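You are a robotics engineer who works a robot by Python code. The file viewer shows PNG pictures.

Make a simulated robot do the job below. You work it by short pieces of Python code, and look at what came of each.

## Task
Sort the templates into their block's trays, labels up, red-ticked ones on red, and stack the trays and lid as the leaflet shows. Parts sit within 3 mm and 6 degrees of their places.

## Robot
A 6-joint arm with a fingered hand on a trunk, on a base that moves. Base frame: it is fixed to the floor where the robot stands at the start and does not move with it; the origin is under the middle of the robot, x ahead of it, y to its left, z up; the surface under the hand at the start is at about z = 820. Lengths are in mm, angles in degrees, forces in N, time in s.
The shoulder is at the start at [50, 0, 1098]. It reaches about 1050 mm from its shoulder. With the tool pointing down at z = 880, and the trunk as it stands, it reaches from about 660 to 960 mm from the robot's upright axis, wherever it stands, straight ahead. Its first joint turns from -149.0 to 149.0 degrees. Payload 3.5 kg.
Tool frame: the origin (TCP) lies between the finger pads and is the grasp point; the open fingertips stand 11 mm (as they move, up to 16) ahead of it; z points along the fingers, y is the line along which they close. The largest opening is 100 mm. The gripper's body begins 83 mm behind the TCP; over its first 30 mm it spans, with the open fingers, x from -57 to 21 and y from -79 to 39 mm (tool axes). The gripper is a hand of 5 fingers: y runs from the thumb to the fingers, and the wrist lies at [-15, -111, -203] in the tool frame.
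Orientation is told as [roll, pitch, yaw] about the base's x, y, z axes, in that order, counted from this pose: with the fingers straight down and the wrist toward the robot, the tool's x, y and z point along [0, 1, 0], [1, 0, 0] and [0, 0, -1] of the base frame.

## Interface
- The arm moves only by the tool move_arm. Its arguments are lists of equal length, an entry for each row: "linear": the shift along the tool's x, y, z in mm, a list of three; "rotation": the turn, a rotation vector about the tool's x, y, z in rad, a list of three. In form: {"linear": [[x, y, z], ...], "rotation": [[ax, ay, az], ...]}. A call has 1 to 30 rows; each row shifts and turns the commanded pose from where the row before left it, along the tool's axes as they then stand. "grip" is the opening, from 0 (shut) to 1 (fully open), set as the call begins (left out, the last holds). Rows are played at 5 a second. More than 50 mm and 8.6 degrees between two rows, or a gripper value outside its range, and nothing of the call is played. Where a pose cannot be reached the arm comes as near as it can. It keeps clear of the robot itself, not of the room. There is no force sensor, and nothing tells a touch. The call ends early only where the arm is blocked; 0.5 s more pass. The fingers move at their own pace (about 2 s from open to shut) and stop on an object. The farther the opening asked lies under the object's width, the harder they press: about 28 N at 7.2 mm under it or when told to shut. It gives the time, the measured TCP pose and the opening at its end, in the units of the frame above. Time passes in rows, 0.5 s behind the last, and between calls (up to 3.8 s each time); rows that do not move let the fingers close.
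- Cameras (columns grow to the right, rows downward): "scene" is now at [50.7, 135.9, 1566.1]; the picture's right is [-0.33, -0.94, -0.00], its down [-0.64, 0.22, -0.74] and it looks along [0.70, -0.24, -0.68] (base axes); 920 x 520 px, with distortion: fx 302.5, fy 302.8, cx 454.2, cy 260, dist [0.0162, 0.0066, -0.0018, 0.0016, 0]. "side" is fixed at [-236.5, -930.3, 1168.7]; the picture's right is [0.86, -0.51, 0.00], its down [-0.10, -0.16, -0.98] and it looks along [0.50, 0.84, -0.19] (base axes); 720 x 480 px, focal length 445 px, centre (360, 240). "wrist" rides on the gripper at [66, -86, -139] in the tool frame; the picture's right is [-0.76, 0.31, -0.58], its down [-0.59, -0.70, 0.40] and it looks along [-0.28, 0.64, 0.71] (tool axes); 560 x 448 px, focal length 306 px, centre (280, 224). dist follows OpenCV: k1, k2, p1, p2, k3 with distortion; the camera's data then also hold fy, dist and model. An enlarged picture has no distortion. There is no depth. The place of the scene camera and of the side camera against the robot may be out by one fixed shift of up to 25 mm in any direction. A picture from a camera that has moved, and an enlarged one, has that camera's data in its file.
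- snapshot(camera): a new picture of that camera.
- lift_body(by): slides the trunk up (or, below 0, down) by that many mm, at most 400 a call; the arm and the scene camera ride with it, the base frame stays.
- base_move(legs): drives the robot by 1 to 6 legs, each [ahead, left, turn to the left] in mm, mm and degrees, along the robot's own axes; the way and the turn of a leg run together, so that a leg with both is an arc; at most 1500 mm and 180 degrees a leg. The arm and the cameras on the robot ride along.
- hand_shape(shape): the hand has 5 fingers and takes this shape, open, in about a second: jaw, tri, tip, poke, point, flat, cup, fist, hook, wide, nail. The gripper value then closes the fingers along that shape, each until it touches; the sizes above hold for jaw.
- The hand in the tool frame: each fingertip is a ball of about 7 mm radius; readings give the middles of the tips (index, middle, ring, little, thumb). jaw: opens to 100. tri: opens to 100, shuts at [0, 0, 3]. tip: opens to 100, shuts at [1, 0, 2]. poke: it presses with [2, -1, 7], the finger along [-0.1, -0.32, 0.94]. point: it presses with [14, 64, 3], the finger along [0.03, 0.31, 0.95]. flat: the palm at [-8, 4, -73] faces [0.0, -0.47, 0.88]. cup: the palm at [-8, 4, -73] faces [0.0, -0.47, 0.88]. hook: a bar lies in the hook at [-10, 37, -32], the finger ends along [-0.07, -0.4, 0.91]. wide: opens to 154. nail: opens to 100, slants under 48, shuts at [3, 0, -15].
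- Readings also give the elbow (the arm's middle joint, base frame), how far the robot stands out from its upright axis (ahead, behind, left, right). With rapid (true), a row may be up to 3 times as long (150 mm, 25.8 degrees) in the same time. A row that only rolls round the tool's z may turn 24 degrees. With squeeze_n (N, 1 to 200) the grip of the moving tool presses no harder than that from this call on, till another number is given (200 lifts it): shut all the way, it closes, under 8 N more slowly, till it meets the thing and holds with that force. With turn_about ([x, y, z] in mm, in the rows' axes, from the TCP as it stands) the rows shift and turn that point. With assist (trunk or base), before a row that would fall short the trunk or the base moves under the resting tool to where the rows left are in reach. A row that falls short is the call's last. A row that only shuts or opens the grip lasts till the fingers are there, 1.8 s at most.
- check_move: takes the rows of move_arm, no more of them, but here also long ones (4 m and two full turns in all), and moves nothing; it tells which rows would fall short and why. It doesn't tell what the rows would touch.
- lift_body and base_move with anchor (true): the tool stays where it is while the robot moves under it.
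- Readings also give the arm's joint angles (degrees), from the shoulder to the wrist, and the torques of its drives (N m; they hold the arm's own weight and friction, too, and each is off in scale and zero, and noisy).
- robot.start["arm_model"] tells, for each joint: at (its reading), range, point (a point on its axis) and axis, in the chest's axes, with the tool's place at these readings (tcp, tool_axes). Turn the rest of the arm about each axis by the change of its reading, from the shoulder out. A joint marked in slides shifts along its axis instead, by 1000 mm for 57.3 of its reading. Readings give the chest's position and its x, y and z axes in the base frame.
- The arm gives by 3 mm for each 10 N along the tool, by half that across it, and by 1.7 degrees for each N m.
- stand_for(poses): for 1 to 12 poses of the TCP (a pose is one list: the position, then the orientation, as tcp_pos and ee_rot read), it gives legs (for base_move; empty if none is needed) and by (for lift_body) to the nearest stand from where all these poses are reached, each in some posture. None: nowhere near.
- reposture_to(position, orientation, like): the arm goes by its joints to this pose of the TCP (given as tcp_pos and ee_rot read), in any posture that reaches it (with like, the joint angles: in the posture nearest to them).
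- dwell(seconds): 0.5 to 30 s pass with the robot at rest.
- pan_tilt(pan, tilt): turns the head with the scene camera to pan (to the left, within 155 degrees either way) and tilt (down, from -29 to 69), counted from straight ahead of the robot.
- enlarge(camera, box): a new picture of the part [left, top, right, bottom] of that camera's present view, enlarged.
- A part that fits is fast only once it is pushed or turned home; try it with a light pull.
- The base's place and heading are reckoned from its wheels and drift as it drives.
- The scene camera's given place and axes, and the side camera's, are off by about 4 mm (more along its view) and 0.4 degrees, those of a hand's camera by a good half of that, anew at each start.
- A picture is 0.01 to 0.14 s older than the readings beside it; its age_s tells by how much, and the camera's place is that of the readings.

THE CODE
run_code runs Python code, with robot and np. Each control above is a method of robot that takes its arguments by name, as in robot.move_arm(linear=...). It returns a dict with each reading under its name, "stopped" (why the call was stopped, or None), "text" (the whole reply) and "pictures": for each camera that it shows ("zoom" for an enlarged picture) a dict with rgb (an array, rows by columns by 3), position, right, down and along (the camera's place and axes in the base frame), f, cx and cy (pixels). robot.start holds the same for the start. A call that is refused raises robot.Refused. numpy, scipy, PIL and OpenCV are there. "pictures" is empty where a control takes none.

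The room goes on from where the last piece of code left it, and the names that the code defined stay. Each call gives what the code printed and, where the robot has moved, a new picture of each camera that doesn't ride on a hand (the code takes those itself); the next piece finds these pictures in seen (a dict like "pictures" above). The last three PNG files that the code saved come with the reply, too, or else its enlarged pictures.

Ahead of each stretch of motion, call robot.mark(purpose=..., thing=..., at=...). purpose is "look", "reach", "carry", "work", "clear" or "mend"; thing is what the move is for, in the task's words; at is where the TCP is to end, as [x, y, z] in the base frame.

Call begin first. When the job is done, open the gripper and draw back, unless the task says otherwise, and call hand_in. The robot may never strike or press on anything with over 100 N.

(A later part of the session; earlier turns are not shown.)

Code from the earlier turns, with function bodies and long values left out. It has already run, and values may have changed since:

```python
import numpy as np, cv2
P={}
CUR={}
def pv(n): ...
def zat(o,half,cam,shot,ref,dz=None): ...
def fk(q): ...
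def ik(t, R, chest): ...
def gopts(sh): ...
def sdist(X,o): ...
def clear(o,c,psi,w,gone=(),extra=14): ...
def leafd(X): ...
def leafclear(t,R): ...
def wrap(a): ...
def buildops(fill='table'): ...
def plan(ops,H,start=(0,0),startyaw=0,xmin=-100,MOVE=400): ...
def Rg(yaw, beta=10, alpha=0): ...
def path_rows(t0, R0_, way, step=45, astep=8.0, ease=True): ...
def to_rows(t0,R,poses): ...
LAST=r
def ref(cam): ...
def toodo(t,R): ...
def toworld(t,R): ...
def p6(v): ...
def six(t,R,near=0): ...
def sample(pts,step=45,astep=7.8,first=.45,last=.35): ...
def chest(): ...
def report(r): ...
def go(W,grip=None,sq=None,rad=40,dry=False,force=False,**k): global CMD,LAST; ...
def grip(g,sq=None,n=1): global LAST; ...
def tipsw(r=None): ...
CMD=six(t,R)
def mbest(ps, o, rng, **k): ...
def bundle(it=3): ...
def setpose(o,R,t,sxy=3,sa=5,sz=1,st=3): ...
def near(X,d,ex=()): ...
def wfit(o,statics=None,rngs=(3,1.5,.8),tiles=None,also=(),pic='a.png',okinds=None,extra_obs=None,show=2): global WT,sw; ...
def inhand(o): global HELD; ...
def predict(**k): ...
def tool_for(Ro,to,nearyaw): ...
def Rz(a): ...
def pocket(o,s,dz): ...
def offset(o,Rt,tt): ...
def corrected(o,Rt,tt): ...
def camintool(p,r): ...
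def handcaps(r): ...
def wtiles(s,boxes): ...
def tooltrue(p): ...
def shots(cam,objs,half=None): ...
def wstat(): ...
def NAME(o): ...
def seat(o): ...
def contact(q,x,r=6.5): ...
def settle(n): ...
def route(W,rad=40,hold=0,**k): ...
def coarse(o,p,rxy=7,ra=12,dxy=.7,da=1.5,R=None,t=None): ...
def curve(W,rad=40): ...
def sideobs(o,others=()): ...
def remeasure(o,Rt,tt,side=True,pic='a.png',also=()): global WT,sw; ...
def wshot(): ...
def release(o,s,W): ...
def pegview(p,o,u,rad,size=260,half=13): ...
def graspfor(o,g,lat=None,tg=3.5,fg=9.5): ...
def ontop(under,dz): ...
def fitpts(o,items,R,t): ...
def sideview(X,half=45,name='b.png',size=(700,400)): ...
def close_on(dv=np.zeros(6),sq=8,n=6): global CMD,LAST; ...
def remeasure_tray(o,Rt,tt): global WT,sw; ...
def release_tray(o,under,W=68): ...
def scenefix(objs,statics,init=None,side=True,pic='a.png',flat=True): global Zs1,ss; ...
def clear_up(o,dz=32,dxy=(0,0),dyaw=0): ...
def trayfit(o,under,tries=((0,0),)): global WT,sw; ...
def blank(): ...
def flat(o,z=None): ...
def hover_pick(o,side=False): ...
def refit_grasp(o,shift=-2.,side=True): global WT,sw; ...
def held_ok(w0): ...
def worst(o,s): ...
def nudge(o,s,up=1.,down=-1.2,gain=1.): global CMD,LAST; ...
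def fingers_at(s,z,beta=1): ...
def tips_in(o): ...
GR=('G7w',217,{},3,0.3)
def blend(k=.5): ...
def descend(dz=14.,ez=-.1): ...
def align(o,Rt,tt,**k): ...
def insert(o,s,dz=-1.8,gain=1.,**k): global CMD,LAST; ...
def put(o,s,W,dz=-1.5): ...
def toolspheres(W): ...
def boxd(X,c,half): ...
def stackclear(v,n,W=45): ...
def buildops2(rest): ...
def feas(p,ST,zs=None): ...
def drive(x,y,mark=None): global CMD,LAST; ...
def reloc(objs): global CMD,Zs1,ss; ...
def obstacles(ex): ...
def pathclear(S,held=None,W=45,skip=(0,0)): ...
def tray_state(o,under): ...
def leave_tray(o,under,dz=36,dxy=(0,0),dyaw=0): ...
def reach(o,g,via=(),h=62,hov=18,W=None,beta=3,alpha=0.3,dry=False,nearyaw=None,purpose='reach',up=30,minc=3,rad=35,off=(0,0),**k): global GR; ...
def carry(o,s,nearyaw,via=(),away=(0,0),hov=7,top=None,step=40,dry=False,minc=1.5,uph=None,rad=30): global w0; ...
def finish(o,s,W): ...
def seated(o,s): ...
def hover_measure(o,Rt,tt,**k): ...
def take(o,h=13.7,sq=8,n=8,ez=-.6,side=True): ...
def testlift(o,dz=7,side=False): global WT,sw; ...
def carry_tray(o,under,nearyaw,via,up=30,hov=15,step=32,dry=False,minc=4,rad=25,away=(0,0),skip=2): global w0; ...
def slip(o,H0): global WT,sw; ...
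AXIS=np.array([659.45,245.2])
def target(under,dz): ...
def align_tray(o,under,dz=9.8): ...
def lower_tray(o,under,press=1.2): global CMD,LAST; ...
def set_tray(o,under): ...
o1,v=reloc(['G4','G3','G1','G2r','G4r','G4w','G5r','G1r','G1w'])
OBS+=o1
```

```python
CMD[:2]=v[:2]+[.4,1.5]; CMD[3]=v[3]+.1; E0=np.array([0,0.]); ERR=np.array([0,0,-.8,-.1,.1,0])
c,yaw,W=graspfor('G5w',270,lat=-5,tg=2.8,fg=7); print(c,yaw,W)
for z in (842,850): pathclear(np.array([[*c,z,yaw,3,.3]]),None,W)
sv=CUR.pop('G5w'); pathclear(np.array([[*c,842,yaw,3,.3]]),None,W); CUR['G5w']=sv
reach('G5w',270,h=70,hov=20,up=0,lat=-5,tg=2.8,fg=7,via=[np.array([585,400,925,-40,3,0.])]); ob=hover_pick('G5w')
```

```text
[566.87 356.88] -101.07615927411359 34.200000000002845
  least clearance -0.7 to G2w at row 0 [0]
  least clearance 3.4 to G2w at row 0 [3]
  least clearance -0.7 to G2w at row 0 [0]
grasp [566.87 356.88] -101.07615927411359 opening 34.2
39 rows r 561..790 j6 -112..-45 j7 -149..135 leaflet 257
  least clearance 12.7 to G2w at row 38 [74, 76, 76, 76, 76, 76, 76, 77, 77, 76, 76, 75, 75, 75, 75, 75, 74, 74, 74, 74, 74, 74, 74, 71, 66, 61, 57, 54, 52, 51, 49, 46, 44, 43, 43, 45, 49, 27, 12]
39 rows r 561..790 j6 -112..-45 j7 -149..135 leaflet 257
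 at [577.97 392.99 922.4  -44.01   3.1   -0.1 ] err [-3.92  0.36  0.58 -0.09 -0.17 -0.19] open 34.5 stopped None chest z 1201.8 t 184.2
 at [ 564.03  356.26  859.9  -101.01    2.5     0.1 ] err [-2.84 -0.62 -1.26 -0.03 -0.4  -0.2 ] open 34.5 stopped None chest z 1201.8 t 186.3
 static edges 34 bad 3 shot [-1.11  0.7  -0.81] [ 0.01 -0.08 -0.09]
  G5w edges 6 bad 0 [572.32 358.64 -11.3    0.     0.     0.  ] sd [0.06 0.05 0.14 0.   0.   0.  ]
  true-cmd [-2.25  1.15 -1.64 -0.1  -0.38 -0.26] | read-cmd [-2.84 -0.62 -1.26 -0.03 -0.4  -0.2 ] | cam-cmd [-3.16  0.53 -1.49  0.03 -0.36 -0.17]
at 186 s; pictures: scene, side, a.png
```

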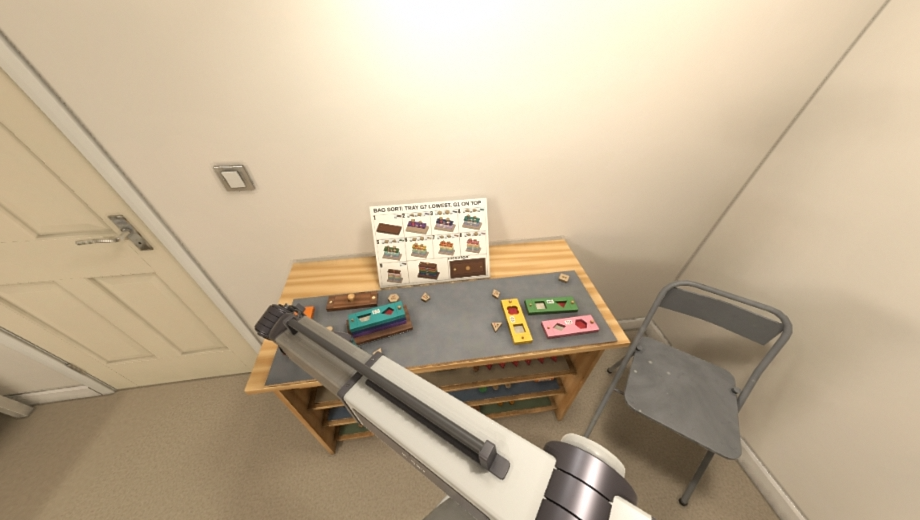

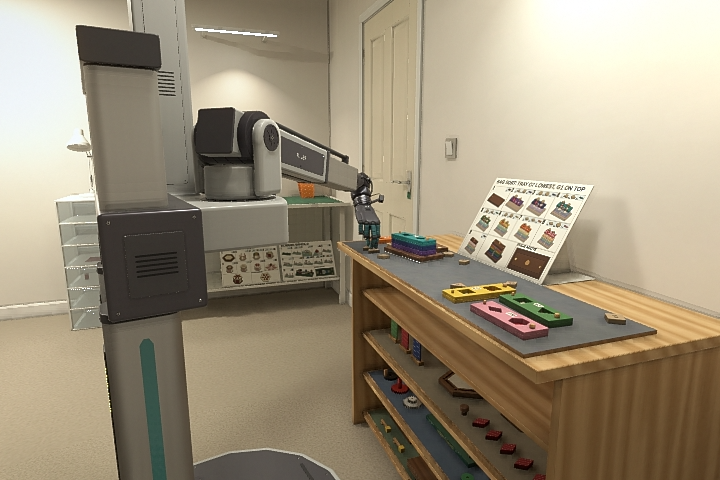

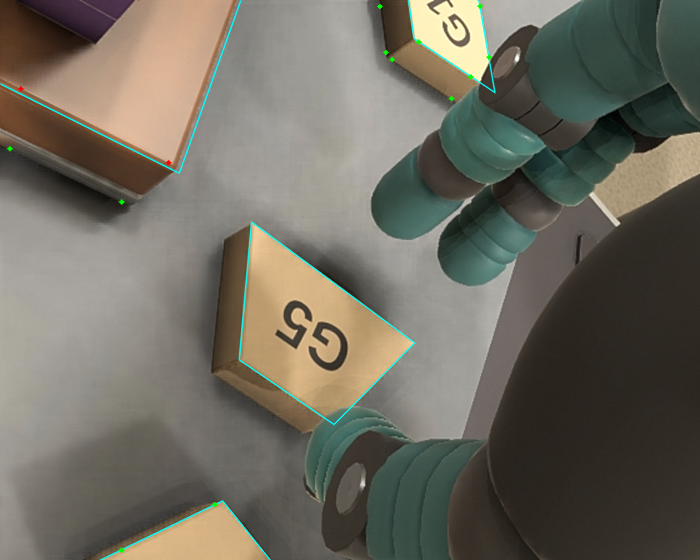

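```python
import inspect
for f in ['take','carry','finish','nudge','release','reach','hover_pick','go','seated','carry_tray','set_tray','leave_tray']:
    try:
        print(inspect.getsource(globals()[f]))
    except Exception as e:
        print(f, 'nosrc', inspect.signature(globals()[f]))
print(CMD, ERR, E0, GR)
for o in P: print(o, np.round(pv(o),1))
wshot() if False else None
blank()
```

```text
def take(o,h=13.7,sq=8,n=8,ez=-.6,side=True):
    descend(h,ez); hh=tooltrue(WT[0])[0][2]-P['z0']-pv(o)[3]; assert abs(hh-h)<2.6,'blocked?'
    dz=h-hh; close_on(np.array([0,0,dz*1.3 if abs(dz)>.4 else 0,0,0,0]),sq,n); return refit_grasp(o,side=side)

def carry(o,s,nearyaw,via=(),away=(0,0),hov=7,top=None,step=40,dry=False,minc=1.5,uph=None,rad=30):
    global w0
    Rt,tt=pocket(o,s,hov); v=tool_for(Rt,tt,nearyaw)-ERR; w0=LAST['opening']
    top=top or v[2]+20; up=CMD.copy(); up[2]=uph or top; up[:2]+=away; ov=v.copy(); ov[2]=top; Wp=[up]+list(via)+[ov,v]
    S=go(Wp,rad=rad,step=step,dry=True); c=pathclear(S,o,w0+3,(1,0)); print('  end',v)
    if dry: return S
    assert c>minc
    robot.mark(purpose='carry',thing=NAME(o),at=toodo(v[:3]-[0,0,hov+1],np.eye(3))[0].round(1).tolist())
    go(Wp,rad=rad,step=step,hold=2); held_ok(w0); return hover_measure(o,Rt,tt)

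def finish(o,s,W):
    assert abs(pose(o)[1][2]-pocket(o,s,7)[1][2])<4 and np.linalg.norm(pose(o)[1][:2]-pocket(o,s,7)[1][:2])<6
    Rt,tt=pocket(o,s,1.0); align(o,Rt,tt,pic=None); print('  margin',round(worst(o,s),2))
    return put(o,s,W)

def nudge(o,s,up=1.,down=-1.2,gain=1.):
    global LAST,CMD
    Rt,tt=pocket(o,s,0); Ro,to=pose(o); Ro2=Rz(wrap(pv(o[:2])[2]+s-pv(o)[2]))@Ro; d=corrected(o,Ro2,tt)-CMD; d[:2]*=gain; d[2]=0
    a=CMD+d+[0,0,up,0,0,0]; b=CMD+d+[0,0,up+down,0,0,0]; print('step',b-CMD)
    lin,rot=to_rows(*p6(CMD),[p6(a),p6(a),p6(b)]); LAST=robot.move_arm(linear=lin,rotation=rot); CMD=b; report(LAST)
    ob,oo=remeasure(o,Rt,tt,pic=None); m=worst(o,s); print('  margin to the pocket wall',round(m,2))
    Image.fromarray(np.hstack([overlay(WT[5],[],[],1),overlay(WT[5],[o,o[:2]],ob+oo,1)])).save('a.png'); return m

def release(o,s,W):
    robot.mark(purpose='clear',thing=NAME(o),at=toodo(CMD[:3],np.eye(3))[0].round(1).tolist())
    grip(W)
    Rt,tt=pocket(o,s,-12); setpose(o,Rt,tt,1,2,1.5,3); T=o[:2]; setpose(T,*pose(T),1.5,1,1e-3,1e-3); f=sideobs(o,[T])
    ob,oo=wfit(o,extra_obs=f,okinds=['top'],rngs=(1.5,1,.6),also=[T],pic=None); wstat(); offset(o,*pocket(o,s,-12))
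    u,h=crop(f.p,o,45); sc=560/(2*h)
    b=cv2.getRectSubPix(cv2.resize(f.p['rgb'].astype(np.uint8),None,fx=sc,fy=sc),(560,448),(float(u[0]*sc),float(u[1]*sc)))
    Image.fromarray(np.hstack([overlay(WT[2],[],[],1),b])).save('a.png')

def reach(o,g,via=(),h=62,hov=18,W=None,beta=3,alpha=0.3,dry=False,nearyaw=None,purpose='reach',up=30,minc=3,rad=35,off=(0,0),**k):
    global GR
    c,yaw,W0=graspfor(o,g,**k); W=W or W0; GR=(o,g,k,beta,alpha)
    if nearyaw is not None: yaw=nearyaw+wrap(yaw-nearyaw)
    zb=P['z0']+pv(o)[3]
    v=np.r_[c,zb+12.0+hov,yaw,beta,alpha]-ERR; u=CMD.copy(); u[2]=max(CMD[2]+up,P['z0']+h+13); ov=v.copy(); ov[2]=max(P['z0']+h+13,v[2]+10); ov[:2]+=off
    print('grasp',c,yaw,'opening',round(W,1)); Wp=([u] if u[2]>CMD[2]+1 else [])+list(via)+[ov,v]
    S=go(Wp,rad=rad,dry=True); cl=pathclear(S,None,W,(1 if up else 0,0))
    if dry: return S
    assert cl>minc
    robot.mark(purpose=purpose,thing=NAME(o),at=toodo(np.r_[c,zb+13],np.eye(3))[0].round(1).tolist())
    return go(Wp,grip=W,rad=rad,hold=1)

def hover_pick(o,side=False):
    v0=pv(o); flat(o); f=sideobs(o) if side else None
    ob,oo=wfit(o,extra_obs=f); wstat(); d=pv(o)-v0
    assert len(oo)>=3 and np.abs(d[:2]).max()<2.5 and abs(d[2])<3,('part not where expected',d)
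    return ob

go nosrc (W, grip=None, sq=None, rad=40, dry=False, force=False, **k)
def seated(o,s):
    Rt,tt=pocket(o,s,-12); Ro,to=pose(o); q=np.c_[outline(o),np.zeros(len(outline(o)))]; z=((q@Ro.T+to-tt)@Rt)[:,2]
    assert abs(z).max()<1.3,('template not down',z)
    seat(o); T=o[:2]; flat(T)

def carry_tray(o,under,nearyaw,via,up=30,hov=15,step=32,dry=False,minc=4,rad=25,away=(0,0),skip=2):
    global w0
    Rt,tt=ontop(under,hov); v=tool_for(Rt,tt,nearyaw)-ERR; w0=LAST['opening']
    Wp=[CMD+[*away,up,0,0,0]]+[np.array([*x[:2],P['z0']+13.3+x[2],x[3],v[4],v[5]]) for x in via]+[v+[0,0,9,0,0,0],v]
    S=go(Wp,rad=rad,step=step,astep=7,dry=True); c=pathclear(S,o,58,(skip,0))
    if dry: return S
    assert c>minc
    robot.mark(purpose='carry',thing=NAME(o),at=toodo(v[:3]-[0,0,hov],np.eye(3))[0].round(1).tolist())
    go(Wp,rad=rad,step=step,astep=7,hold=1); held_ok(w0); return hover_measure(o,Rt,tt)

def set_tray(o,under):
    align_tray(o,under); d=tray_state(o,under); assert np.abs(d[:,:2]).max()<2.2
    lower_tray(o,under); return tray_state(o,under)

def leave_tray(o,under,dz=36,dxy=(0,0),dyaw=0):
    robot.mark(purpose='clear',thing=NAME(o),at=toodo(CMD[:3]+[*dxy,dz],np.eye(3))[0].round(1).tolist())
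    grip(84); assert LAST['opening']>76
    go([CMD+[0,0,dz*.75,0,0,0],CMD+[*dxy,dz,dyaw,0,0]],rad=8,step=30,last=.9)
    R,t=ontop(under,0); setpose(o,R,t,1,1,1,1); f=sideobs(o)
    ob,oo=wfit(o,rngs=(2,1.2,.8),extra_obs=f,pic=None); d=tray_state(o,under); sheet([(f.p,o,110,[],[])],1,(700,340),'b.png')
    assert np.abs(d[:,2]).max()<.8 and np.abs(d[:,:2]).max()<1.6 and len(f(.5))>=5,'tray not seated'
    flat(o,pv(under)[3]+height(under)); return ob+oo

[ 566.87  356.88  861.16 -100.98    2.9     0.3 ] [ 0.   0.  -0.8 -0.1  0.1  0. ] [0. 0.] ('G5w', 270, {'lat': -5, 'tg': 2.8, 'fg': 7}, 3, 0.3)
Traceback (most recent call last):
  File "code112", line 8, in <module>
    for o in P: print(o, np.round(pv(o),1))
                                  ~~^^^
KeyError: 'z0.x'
at 186 s; pictures: none, as the robot has not moved
```

```python
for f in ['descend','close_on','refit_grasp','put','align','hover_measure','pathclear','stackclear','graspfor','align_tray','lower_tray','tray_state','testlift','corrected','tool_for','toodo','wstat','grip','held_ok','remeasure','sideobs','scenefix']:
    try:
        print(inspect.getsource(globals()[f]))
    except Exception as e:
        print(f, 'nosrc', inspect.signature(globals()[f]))
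OBJS=sorted({k.split('.')[0] for k in P if '.' in k})
for o in OBJS:
    try: print(o, np.round(pv(o),1))
    except Exception as e: print(o,'-')
blank()
```

```text
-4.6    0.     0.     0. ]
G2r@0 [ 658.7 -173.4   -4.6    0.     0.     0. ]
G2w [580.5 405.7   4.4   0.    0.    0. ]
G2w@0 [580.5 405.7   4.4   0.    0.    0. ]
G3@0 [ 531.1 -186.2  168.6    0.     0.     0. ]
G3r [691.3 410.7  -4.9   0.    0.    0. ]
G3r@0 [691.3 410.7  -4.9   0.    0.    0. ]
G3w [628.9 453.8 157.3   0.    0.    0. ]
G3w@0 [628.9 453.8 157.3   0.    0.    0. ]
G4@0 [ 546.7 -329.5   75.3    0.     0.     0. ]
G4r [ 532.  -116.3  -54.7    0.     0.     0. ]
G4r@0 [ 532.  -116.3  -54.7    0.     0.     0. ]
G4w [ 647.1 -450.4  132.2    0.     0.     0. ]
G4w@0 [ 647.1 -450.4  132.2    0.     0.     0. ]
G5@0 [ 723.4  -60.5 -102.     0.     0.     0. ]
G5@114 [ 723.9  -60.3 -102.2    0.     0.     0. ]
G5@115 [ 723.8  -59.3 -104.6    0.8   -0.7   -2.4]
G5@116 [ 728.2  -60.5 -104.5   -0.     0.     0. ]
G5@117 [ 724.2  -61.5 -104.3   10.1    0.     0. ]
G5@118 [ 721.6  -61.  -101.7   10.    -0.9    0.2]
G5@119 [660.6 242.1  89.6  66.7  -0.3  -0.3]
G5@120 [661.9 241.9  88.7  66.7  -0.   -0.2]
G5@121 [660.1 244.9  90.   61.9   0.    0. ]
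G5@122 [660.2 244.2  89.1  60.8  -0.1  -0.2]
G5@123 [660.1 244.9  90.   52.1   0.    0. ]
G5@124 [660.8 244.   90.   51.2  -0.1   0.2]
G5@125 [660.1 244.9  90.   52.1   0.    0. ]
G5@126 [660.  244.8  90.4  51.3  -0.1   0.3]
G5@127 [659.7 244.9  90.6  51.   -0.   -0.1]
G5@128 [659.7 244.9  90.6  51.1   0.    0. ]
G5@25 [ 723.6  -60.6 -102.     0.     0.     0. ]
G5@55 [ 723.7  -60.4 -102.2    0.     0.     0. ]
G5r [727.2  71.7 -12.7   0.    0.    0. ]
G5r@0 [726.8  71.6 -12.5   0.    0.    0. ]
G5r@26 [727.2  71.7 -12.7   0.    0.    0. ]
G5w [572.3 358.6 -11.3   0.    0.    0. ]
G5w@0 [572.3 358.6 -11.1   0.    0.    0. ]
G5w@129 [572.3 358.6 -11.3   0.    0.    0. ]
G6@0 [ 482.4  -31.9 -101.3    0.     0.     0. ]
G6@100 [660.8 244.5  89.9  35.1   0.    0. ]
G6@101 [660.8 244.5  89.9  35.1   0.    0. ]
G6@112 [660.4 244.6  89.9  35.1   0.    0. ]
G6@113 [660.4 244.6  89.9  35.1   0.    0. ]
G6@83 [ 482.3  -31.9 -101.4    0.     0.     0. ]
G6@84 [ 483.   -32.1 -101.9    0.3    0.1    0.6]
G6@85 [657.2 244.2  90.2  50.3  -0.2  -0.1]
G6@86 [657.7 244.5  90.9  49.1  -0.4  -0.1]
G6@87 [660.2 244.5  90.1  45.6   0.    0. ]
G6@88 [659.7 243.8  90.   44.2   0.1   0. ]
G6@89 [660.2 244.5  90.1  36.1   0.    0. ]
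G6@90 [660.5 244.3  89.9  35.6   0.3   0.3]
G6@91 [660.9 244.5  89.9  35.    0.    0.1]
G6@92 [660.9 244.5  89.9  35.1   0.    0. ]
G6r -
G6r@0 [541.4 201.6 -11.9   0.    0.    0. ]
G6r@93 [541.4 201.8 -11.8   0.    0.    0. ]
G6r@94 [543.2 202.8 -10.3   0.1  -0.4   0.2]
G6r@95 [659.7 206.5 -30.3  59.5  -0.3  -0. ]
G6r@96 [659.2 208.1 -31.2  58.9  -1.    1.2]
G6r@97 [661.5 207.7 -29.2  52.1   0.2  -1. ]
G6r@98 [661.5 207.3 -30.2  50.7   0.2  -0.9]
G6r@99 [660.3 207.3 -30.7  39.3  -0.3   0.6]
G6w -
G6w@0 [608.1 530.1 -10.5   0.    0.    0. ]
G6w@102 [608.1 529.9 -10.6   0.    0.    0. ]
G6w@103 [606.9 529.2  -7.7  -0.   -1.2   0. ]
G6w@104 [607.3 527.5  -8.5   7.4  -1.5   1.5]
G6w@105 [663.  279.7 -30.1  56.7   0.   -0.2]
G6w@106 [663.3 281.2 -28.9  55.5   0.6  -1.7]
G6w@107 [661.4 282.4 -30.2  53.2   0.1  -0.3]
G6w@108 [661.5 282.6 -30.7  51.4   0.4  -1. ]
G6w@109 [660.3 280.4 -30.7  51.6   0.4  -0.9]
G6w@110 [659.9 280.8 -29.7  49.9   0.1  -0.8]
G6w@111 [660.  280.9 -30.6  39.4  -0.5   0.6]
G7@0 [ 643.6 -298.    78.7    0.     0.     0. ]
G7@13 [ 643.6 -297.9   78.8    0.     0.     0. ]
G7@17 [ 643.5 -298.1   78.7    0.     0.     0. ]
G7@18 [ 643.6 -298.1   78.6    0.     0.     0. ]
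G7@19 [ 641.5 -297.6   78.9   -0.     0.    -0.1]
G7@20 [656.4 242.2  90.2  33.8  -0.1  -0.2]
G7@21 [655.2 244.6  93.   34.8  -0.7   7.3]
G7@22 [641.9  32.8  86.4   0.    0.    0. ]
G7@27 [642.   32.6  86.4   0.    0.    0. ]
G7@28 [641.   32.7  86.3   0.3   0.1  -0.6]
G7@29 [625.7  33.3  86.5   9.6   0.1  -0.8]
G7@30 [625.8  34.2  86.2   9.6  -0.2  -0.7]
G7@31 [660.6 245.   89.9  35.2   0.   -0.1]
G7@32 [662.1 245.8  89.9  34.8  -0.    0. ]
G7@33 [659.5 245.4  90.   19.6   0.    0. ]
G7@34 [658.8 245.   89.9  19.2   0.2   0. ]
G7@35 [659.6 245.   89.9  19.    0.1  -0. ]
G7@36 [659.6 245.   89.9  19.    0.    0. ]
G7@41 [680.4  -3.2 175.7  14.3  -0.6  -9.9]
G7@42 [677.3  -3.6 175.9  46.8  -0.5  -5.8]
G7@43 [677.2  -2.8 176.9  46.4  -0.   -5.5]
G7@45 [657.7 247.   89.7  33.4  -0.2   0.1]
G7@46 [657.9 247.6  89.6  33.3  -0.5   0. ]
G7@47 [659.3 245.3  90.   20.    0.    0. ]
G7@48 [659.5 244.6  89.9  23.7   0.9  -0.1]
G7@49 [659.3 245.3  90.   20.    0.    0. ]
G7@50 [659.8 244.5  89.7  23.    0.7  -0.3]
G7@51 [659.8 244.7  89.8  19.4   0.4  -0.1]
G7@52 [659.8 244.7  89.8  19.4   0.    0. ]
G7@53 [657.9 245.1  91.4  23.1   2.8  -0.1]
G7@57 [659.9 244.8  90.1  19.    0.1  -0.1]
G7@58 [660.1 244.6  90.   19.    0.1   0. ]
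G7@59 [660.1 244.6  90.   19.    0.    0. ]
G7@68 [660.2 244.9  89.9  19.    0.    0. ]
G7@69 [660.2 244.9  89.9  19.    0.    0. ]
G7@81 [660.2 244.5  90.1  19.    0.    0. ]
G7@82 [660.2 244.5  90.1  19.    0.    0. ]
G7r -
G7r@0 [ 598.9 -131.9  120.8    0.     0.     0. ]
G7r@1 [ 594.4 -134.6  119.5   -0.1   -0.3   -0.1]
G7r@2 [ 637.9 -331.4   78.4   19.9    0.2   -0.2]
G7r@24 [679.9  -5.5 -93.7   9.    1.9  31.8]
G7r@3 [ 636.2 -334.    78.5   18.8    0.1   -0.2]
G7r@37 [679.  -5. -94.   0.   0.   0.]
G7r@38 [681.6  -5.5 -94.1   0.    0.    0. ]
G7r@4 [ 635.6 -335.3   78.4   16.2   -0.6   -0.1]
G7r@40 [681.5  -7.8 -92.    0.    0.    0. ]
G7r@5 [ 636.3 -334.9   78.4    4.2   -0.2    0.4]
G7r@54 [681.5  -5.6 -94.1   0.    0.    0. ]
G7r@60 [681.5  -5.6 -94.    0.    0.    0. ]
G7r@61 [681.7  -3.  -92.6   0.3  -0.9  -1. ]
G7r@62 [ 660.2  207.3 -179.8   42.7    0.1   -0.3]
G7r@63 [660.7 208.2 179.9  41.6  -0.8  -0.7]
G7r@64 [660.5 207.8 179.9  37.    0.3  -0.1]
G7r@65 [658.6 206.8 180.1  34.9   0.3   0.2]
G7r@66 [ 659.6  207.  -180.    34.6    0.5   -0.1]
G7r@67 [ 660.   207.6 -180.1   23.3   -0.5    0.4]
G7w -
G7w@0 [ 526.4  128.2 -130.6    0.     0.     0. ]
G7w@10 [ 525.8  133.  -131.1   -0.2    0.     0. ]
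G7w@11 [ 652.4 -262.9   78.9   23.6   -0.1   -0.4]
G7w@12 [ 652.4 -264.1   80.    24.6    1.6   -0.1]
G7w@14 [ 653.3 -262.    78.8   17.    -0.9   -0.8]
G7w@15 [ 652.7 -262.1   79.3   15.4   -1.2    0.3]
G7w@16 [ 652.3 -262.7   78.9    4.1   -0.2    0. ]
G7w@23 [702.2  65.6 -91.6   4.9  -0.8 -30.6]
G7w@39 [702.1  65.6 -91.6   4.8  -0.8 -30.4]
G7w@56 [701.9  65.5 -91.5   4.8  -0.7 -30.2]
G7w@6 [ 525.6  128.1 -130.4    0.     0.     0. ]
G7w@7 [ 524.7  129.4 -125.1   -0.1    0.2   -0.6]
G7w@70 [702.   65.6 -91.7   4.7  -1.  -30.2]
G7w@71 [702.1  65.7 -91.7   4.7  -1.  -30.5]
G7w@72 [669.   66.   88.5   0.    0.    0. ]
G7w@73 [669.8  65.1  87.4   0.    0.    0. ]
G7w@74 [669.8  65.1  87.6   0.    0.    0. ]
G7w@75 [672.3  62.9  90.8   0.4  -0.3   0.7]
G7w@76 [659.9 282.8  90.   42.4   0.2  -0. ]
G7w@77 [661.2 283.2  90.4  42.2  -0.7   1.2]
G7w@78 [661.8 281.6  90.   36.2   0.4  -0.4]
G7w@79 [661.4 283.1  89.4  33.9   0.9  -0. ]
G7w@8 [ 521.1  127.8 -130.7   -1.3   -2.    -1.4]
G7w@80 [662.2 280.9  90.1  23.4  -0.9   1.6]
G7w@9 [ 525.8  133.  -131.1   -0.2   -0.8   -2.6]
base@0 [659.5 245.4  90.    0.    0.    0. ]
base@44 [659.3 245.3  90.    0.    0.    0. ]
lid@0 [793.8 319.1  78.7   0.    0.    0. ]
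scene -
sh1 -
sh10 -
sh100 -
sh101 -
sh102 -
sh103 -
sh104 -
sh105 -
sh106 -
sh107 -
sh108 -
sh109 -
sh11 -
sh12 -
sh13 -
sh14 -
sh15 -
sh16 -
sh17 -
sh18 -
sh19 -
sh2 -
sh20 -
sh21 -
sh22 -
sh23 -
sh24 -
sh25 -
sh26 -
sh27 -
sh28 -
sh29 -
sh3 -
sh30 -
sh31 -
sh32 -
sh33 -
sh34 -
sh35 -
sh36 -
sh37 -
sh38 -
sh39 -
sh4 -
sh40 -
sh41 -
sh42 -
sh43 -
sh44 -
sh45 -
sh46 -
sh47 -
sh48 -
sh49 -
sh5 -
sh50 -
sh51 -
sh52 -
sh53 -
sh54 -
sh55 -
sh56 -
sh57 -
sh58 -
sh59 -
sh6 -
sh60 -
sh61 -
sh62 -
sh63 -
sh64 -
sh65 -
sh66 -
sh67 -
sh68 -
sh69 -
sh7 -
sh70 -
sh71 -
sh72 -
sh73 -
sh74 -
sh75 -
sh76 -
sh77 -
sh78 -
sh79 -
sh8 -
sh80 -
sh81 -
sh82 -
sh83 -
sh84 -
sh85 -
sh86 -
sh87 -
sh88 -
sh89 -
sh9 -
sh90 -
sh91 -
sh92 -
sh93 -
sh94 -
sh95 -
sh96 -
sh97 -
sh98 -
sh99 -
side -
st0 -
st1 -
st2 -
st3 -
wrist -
at 186 s; pictures: a.png
```

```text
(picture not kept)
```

```python
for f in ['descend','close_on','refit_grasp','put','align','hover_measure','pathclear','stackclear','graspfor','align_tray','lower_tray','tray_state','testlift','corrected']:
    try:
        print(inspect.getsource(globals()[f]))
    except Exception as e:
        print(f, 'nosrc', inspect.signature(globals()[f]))
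blank()
```

```text
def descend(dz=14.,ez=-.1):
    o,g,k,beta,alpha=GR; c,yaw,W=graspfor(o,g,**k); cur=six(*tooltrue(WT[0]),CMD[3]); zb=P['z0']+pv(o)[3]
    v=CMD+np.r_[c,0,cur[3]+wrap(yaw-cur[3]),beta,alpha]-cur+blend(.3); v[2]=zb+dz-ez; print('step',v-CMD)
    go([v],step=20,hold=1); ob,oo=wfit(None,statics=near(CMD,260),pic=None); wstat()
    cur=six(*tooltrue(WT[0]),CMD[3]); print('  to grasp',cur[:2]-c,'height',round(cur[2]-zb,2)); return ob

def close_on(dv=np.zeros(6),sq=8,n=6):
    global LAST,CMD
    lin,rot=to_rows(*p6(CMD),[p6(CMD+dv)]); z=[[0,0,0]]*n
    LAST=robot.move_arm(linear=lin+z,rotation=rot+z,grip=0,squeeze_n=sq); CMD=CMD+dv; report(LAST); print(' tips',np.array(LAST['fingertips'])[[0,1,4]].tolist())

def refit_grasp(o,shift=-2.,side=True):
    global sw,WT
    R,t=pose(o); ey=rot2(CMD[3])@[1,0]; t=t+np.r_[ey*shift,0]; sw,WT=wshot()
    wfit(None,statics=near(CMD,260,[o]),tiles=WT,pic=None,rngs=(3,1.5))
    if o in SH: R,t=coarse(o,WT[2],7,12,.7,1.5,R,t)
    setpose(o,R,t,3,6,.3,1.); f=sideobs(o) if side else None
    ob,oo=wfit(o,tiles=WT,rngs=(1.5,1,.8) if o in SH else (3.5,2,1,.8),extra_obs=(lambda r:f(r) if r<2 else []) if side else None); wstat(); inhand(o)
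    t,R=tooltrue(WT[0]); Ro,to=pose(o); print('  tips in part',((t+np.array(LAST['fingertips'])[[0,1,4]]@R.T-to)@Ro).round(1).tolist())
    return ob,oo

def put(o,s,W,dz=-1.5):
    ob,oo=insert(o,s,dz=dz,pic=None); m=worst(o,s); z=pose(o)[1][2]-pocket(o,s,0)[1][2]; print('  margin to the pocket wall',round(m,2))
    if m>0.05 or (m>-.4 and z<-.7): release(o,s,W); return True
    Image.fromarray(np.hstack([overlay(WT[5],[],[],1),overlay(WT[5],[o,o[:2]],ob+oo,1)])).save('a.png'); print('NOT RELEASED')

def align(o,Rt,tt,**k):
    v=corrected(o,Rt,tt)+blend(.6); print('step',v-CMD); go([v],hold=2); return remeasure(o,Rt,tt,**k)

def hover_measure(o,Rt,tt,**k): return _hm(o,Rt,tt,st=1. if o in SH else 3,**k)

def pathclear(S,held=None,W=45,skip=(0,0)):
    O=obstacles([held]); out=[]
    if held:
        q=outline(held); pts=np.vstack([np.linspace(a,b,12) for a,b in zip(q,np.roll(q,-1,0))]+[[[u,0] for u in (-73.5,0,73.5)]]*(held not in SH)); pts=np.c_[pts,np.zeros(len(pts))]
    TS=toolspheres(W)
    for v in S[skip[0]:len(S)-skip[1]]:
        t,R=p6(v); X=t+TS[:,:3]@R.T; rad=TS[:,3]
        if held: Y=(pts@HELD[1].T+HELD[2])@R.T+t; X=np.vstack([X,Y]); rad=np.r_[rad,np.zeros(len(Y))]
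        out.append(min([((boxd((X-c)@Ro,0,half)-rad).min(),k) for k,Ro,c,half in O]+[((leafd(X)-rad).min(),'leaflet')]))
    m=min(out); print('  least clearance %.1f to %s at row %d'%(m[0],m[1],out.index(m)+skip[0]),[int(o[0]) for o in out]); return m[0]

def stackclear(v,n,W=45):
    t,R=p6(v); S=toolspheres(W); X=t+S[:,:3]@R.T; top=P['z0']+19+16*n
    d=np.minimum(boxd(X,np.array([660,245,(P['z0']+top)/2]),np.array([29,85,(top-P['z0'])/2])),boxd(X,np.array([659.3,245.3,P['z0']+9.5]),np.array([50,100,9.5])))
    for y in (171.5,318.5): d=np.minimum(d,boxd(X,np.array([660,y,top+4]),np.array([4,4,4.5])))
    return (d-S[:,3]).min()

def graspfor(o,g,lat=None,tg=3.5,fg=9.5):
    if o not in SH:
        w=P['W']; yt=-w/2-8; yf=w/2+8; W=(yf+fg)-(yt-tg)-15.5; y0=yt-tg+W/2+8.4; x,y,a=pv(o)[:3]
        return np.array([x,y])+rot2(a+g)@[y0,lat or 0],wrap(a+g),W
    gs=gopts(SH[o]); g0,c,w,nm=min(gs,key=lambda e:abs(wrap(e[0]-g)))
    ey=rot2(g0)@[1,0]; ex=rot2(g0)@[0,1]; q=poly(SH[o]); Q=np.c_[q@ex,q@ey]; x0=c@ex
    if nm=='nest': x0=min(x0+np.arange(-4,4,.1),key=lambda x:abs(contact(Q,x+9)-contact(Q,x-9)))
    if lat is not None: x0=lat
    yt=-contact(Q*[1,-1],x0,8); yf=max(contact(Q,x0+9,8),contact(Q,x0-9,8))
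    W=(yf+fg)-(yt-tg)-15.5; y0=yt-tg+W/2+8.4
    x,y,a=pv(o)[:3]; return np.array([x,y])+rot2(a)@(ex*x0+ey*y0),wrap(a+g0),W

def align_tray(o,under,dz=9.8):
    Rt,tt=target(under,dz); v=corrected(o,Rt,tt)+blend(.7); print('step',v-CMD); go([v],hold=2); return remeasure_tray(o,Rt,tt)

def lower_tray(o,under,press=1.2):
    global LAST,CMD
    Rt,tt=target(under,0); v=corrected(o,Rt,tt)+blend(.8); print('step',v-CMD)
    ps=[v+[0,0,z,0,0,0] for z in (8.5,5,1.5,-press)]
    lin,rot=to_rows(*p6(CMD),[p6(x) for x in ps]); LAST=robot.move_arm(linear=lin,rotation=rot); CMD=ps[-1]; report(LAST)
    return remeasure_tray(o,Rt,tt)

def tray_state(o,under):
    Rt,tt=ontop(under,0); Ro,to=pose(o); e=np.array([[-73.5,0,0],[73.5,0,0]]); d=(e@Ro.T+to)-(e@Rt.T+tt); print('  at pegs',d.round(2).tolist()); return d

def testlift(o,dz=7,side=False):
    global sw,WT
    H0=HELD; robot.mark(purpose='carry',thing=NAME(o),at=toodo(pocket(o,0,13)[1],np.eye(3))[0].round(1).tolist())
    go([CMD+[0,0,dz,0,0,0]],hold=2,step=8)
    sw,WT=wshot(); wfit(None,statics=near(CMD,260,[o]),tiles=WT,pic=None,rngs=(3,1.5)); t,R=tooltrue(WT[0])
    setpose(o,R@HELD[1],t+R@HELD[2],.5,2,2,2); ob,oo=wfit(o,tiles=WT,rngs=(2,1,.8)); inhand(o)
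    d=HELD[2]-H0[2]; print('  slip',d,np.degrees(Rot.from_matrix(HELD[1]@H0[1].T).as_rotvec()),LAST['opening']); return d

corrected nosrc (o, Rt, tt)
at 186 s; pictures: a.png
```

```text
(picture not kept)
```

```python
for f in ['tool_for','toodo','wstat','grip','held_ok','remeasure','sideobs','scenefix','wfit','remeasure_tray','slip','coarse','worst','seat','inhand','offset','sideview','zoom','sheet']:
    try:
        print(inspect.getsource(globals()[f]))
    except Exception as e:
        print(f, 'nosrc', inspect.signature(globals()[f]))
print(CUR)
blank()
```

```text
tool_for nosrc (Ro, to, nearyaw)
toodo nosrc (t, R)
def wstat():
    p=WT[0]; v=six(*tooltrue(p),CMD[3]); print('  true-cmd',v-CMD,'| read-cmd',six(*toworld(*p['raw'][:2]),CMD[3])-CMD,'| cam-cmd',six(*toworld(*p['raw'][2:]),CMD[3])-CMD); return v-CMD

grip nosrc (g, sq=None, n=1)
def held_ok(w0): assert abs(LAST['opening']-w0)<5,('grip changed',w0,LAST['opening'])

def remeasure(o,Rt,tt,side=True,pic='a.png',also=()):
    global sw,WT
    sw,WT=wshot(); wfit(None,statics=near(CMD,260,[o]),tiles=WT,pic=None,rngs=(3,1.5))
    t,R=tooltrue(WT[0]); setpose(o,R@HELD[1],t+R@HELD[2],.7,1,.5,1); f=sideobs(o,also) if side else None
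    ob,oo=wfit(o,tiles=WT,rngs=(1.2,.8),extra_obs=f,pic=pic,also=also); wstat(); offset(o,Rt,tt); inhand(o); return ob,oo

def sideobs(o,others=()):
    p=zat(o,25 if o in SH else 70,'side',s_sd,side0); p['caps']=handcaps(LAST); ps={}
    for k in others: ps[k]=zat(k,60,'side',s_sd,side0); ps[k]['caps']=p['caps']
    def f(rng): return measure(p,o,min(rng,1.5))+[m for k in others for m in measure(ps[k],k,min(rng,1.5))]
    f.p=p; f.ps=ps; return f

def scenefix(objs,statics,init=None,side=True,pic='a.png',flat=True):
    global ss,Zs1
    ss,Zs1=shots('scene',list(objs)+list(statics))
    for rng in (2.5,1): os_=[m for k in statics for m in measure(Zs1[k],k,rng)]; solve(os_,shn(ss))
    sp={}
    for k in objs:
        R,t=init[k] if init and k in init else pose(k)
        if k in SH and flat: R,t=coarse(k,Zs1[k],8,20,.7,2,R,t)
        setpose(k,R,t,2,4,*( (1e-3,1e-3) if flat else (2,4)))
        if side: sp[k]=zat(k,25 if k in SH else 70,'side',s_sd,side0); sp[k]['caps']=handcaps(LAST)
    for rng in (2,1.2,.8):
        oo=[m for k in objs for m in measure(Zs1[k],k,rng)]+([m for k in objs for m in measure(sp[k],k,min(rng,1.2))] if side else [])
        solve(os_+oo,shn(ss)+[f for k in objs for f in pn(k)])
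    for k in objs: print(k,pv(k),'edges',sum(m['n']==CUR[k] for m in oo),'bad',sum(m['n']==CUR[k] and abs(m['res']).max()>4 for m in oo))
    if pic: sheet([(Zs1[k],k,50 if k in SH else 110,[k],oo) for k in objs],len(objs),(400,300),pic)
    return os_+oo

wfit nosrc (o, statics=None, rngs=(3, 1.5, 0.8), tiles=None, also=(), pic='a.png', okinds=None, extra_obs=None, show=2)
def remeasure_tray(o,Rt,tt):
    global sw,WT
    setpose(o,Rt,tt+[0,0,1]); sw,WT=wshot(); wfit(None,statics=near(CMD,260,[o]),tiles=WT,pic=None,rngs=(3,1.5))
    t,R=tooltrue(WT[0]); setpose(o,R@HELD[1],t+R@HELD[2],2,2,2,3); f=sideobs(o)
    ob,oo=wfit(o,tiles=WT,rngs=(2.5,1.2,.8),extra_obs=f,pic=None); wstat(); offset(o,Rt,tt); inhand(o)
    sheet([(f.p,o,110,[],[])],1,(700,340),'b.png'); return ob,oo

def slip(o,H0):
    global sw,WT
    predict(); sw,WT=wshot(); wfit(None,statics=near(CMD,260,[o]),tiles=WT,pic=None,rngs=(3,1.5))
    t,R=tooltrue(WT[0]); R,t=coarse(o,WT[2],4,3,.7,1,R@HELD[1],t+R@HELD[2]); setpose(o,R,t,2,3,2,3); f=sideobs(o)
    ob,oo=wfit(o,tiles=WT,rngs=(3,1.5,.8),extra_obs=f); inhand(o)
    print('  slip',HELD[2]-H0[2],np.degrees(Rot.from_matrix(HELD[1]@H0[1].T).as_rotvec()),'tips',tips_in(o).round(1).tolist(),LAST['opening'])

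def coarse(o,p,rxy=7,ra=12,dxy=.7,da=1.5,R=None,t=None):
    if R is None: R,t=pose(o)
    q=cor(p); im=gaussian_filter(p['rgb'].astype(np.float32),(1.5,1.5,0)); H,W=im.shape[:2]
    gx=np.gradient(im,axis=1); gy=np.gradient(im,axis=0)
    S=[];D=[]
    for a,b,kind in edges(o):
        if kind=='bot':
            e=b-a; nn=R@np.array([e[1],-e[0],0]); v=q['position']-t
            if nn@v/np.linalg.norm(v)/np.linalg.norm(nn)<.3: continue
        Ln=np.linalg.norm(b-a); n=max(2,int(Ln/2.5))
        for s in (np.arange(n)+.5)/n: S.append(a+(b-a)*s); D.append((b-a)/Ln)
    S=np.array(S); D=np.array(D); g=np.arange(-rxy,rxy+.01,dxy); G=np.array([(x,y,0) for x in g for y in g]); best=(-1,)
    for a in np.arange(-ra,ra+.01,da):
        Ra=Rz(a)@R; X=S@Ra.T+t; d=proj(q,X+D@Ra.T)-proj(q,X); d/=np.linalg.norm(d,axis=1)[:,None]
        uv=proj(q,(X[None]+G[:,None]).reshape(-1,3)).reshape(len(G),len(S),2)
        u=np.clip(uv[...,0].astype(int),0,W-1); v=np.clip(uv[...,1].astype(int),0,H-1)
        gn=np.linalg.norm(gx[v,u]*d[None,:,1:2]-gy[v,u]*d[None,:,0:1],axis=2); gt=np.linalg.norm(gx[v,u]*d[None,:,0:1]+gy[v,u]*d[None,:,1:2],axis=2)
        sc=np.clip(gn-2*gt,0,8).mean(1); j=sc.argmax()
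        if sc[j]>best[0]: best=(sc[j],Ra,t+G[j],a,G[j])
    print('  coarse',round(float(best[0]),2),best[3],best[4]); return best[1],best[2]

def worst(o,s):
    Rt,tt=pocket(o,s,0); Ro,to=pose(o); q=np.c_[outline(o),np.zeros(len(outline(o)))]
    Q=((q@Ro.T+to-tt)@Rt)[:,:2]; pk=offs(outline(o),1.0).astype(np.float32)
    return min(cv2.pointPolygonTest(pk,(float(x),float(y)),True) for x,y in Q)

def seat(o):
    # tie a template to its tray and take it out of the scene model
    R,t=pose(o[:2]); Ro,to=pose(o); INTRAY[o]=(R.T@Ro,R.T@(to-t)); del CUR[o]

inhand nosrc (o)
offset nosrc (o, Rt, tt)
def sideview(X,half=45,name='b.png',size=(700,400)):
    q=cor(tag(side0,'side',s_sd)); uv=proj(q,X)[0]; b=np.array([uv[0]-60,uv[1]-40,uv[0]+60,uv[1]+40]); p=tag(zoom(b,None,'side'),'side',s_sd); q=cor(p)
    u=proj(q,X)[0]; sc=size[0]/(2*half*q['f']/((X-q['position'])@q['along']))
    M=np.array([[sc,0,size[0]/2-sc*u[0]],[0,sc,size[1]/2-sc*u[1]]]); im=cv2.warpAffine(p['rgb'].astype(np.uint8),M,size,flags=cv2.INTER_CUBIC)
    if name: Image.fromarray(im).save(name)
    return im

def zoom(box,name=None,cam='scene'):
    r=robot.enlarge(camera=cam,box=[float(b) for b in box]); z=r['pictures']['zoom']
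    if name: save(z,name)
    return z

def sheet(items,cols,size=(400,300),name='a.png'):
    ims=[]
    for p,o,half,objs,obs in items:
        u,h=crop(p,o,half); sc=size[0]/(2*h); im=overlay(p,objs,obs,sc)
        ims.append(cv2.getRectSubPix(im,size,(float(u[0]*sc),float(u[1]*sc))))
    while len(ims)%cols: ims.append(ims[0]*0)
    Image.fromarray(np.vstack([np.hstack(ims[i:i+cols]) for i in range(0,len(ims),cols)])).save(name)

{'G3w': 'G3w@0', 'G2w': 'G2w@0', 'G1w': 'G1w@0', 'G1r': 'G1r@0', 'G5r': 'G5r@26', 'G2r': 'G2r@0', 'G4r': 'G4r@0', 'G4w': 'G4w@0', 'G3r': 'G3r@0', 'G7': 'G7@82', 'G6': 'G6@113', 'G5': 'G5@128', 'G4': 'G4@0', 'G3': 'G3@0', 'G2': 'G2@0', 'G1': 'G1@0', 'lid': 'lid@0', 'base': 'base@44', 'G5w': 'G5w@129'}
at 186 s; pictures: a.png
```

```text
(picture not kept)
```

```python
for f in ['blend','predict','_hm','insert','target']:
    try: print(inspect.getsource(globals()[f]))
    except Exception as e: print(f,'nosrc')
E0[:]=[-1.5,.7]; ERR[:3]=[-1.8,.9,-1.2]
ob,oo=take('G5w')
```

```text
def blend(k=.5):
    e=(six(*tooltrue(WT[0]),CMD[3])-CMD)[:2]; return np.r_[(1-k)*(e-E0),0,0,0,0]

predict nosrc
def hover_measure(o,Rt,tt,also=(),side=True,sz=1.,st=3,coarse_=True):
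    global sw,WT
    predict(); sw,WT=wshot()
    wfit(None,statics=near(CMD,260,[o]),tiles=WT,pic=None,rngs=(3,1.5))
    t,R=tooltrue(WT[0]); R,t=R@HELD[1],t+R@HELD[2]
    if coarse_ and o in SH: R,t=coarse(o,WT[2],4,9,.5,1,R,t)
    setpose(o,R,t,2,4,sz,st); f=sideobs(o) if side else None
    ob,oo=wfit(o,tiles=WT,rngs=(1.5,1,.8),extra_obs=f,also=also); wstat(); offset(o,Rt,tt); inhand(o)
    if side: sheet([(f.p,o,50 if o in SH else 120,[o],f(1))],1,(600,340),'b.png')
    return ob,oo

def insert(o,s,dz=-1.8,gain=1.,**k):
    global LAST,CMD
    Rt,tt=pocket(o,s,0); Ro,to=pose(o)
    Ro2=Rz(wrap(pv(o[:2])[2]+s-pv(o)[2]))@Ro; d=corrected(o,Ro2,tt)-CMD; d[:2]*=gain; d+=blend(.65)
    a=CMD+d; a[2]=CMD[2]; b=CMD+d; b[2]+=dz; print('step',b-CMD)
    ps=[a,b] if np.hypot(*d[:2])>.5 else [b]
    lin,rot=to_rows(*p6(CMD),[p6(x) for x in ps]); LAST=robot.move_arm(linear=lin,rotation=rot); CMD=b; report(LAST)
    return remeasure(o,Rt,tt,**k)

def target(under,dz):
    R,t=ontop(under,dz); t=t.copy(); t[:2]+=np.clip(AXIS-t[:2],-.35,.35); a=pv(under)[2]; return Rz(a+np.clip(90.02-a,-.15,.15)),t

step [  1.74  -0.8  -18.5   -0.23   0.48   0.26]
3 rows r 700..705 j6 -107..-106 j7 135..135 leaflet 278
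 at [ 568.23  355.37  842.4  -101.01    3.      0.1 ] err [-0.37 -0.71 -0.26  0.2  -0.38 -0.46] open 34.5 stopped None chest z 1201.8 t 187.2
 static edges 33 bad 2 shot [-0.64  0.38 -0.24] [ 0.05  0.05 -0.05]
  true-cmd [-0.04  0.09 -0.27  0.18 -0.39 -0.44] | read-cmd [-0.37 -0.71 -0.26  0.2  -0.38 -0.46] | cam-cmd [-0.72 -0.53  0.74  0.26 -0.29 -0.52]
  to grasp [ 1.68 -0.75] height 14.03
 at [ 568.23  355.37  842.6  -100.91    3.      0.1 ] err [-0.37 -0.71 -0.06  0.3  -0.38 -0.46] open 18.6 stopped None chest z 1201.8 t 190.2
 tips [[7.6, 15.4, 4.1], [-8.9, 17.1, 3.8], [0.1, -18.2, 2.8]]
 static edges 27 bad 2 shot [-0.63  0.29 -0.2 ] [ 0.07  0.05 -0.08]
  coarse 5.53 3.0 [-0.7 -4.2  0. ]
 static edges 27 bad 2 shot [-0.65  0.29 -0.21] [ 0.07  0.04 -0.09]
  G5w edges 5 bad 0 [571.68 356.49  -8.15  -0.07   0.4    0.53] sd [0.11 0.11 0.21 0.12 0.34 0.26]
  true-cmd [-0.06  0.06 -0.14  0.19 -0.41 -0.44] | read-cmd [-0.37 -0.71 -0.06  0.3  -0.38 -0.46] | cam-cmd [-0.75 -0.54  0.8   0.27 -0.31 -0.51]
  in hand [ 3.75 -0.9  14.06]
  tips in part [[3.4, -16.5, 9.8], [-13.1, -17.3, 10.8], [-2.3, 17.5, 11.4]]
at 190 s; pictures: scene, side, a.png
```

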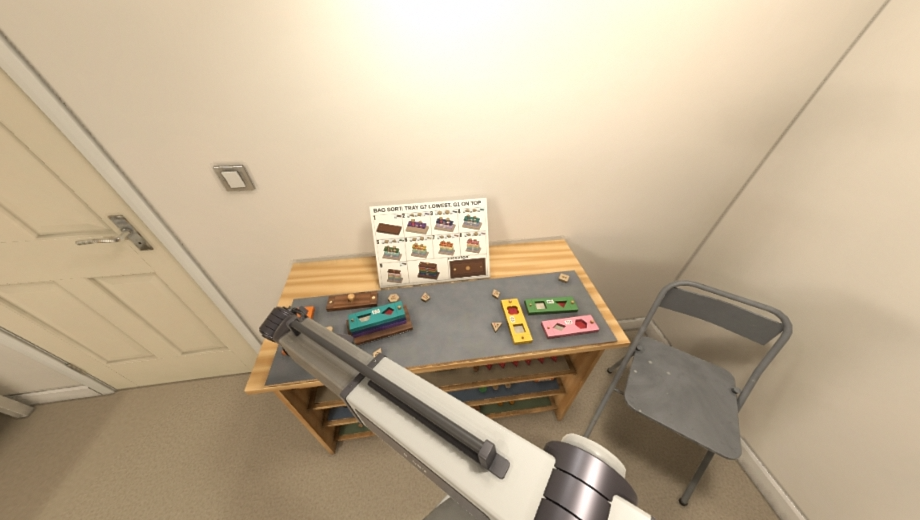

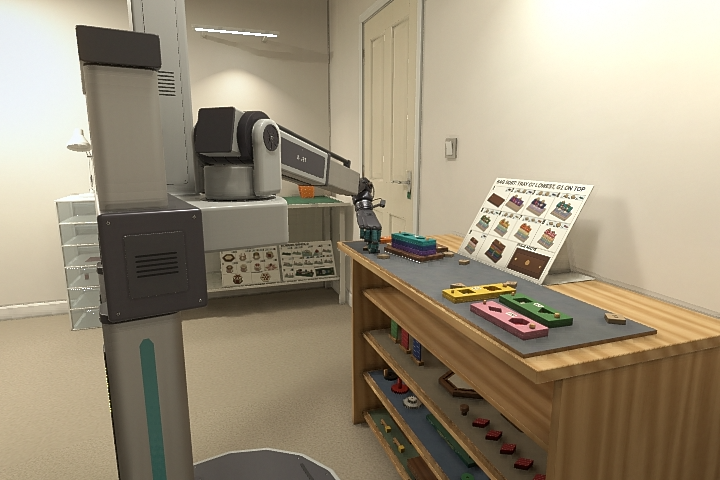

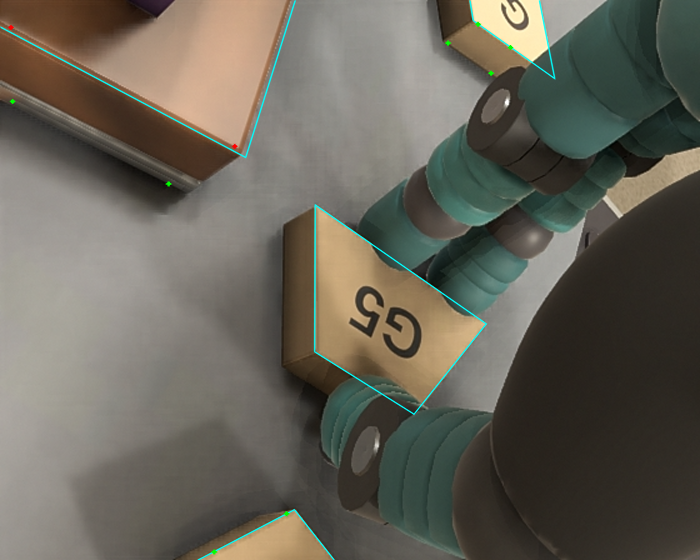

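```python
E0[:]=[-.9,.4]; ERR[:3]=[-.9,.4,-.8]
S=carry('G5w',0,0,dry=True,uph=P['z0']+13+85); print(np.round(S,1))
```

```text
17 rows r 566..701 j6 -110..-50 j7 33..135 leaflet 172
  least clearance 7.8 to G5 at row 16 [36, 35, 29, 24, 21, 20, 21, 18, 16, 15, 16, 16, 17, 17, 16, 7]
  end [661.01 278.24 917.53  -2.17   2.28  -0.17]
[[ 568.6  356.1  859.6 -101.2    3.4    0.6]
 [ 568.6  356.1  893.3 -101.2    3.4    0.6]
 [ 573.8  351.7  918.8  -95.6    3.3    0.5]
 [ 580.6  346.   925.5  -88.3    3.2    0.5]
 [ 587.5  340.2  928.4  -81.     3.2    0.4]
 [ 594.3  334.4  929.5  -73.7    3.1    0.4]
 [ 601.1  328.7  930.3  -66.3    3.     0.3]
 [ 608.   322.9  931.1  -59.     2.9    0.2]
 [ 614.8  317.2  931.9  -51.7    2.8    0.2]
 [ 621.6  311.4  932.8  -44.4    2.8    0.1]
 [ 628.5  305.7  933.6  -37.1    2.7    0.1]
 [ 635.3  299.9  934.4  -29.7    2.6    0. ]
 [ 642.1  294.2  935.2  -22.4    2.5   -0. ]
 [ 648.9  288.4  935.3  -15.1    2.4   -0.1]
 [ 655.8  282.6  934.2   -7.8    2.3   -0.1]
 [ 660.6  278.6  930.    -2.7    2.3   -0.2]
 [ 661.   278.2  917.5   -2.2    2.3   -0.2]]
at 190 s; pictures: none, as the robot has not moved
```

```python
ob,oo=carry('G5w',0,0,uph=P['z0']+13+85)
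```

```text
17 rows r 566..701 j6 -110..-50 j7 33..135 leaflet 172
  least clearance 7.8 to G5 at row 16 [36, 35, 29, 24, 21, 20, 21, 18, 16, 15, 16, 16, 17, 17, 16, 7]
  end [661.01 278.24 917.53  -2.17   2.28  -0.17]
17 rows r 566..701 j6 -110..-50 j7 33..135 leaflet 172
 at [658.26 277.92 921.    -2.51   2.5   -0.5 ] err [-2.75 -0.33  3.47 -0.33  0.22 -0.33] open 18.3 stopped None chest z 1201.8 t 194.3
 static edges 52 bad 6 shot [-0.02 -0.15 -0.33] [0.13 0.07 0.04]
  coarse 5.06 1.0 [0. 0. 0.]
 static edges 54 bad 3 shot [-0.02 -0.14 -0.32] [0.13 0.07 0.03]
  G5w edges 6 bad 0 [656.48 281.59  91.07  78.32  -0.11   0.4 ] sd [0.12 0.12 0.21 0.13 0.26 0.33]
  true-cmd [-3.46  0.23  3.29 -0.26  0.21 -0.15] | read-cmd [-2.75 -0.33  3.47 -0.33  0.22 -0.33] | cam-cmd [-3.18  0.5   2.98 -0.12  0.18 -0.27]
  off [-2.9  -0.24  4.16] rot [-0.11  0.4   0.48] worst corner xy 3.08 z 4.04 4.26
  in hand [ 3.68 -1.29 13.99]
at 194 s; pictures: scene, side, a.png, b.png
```

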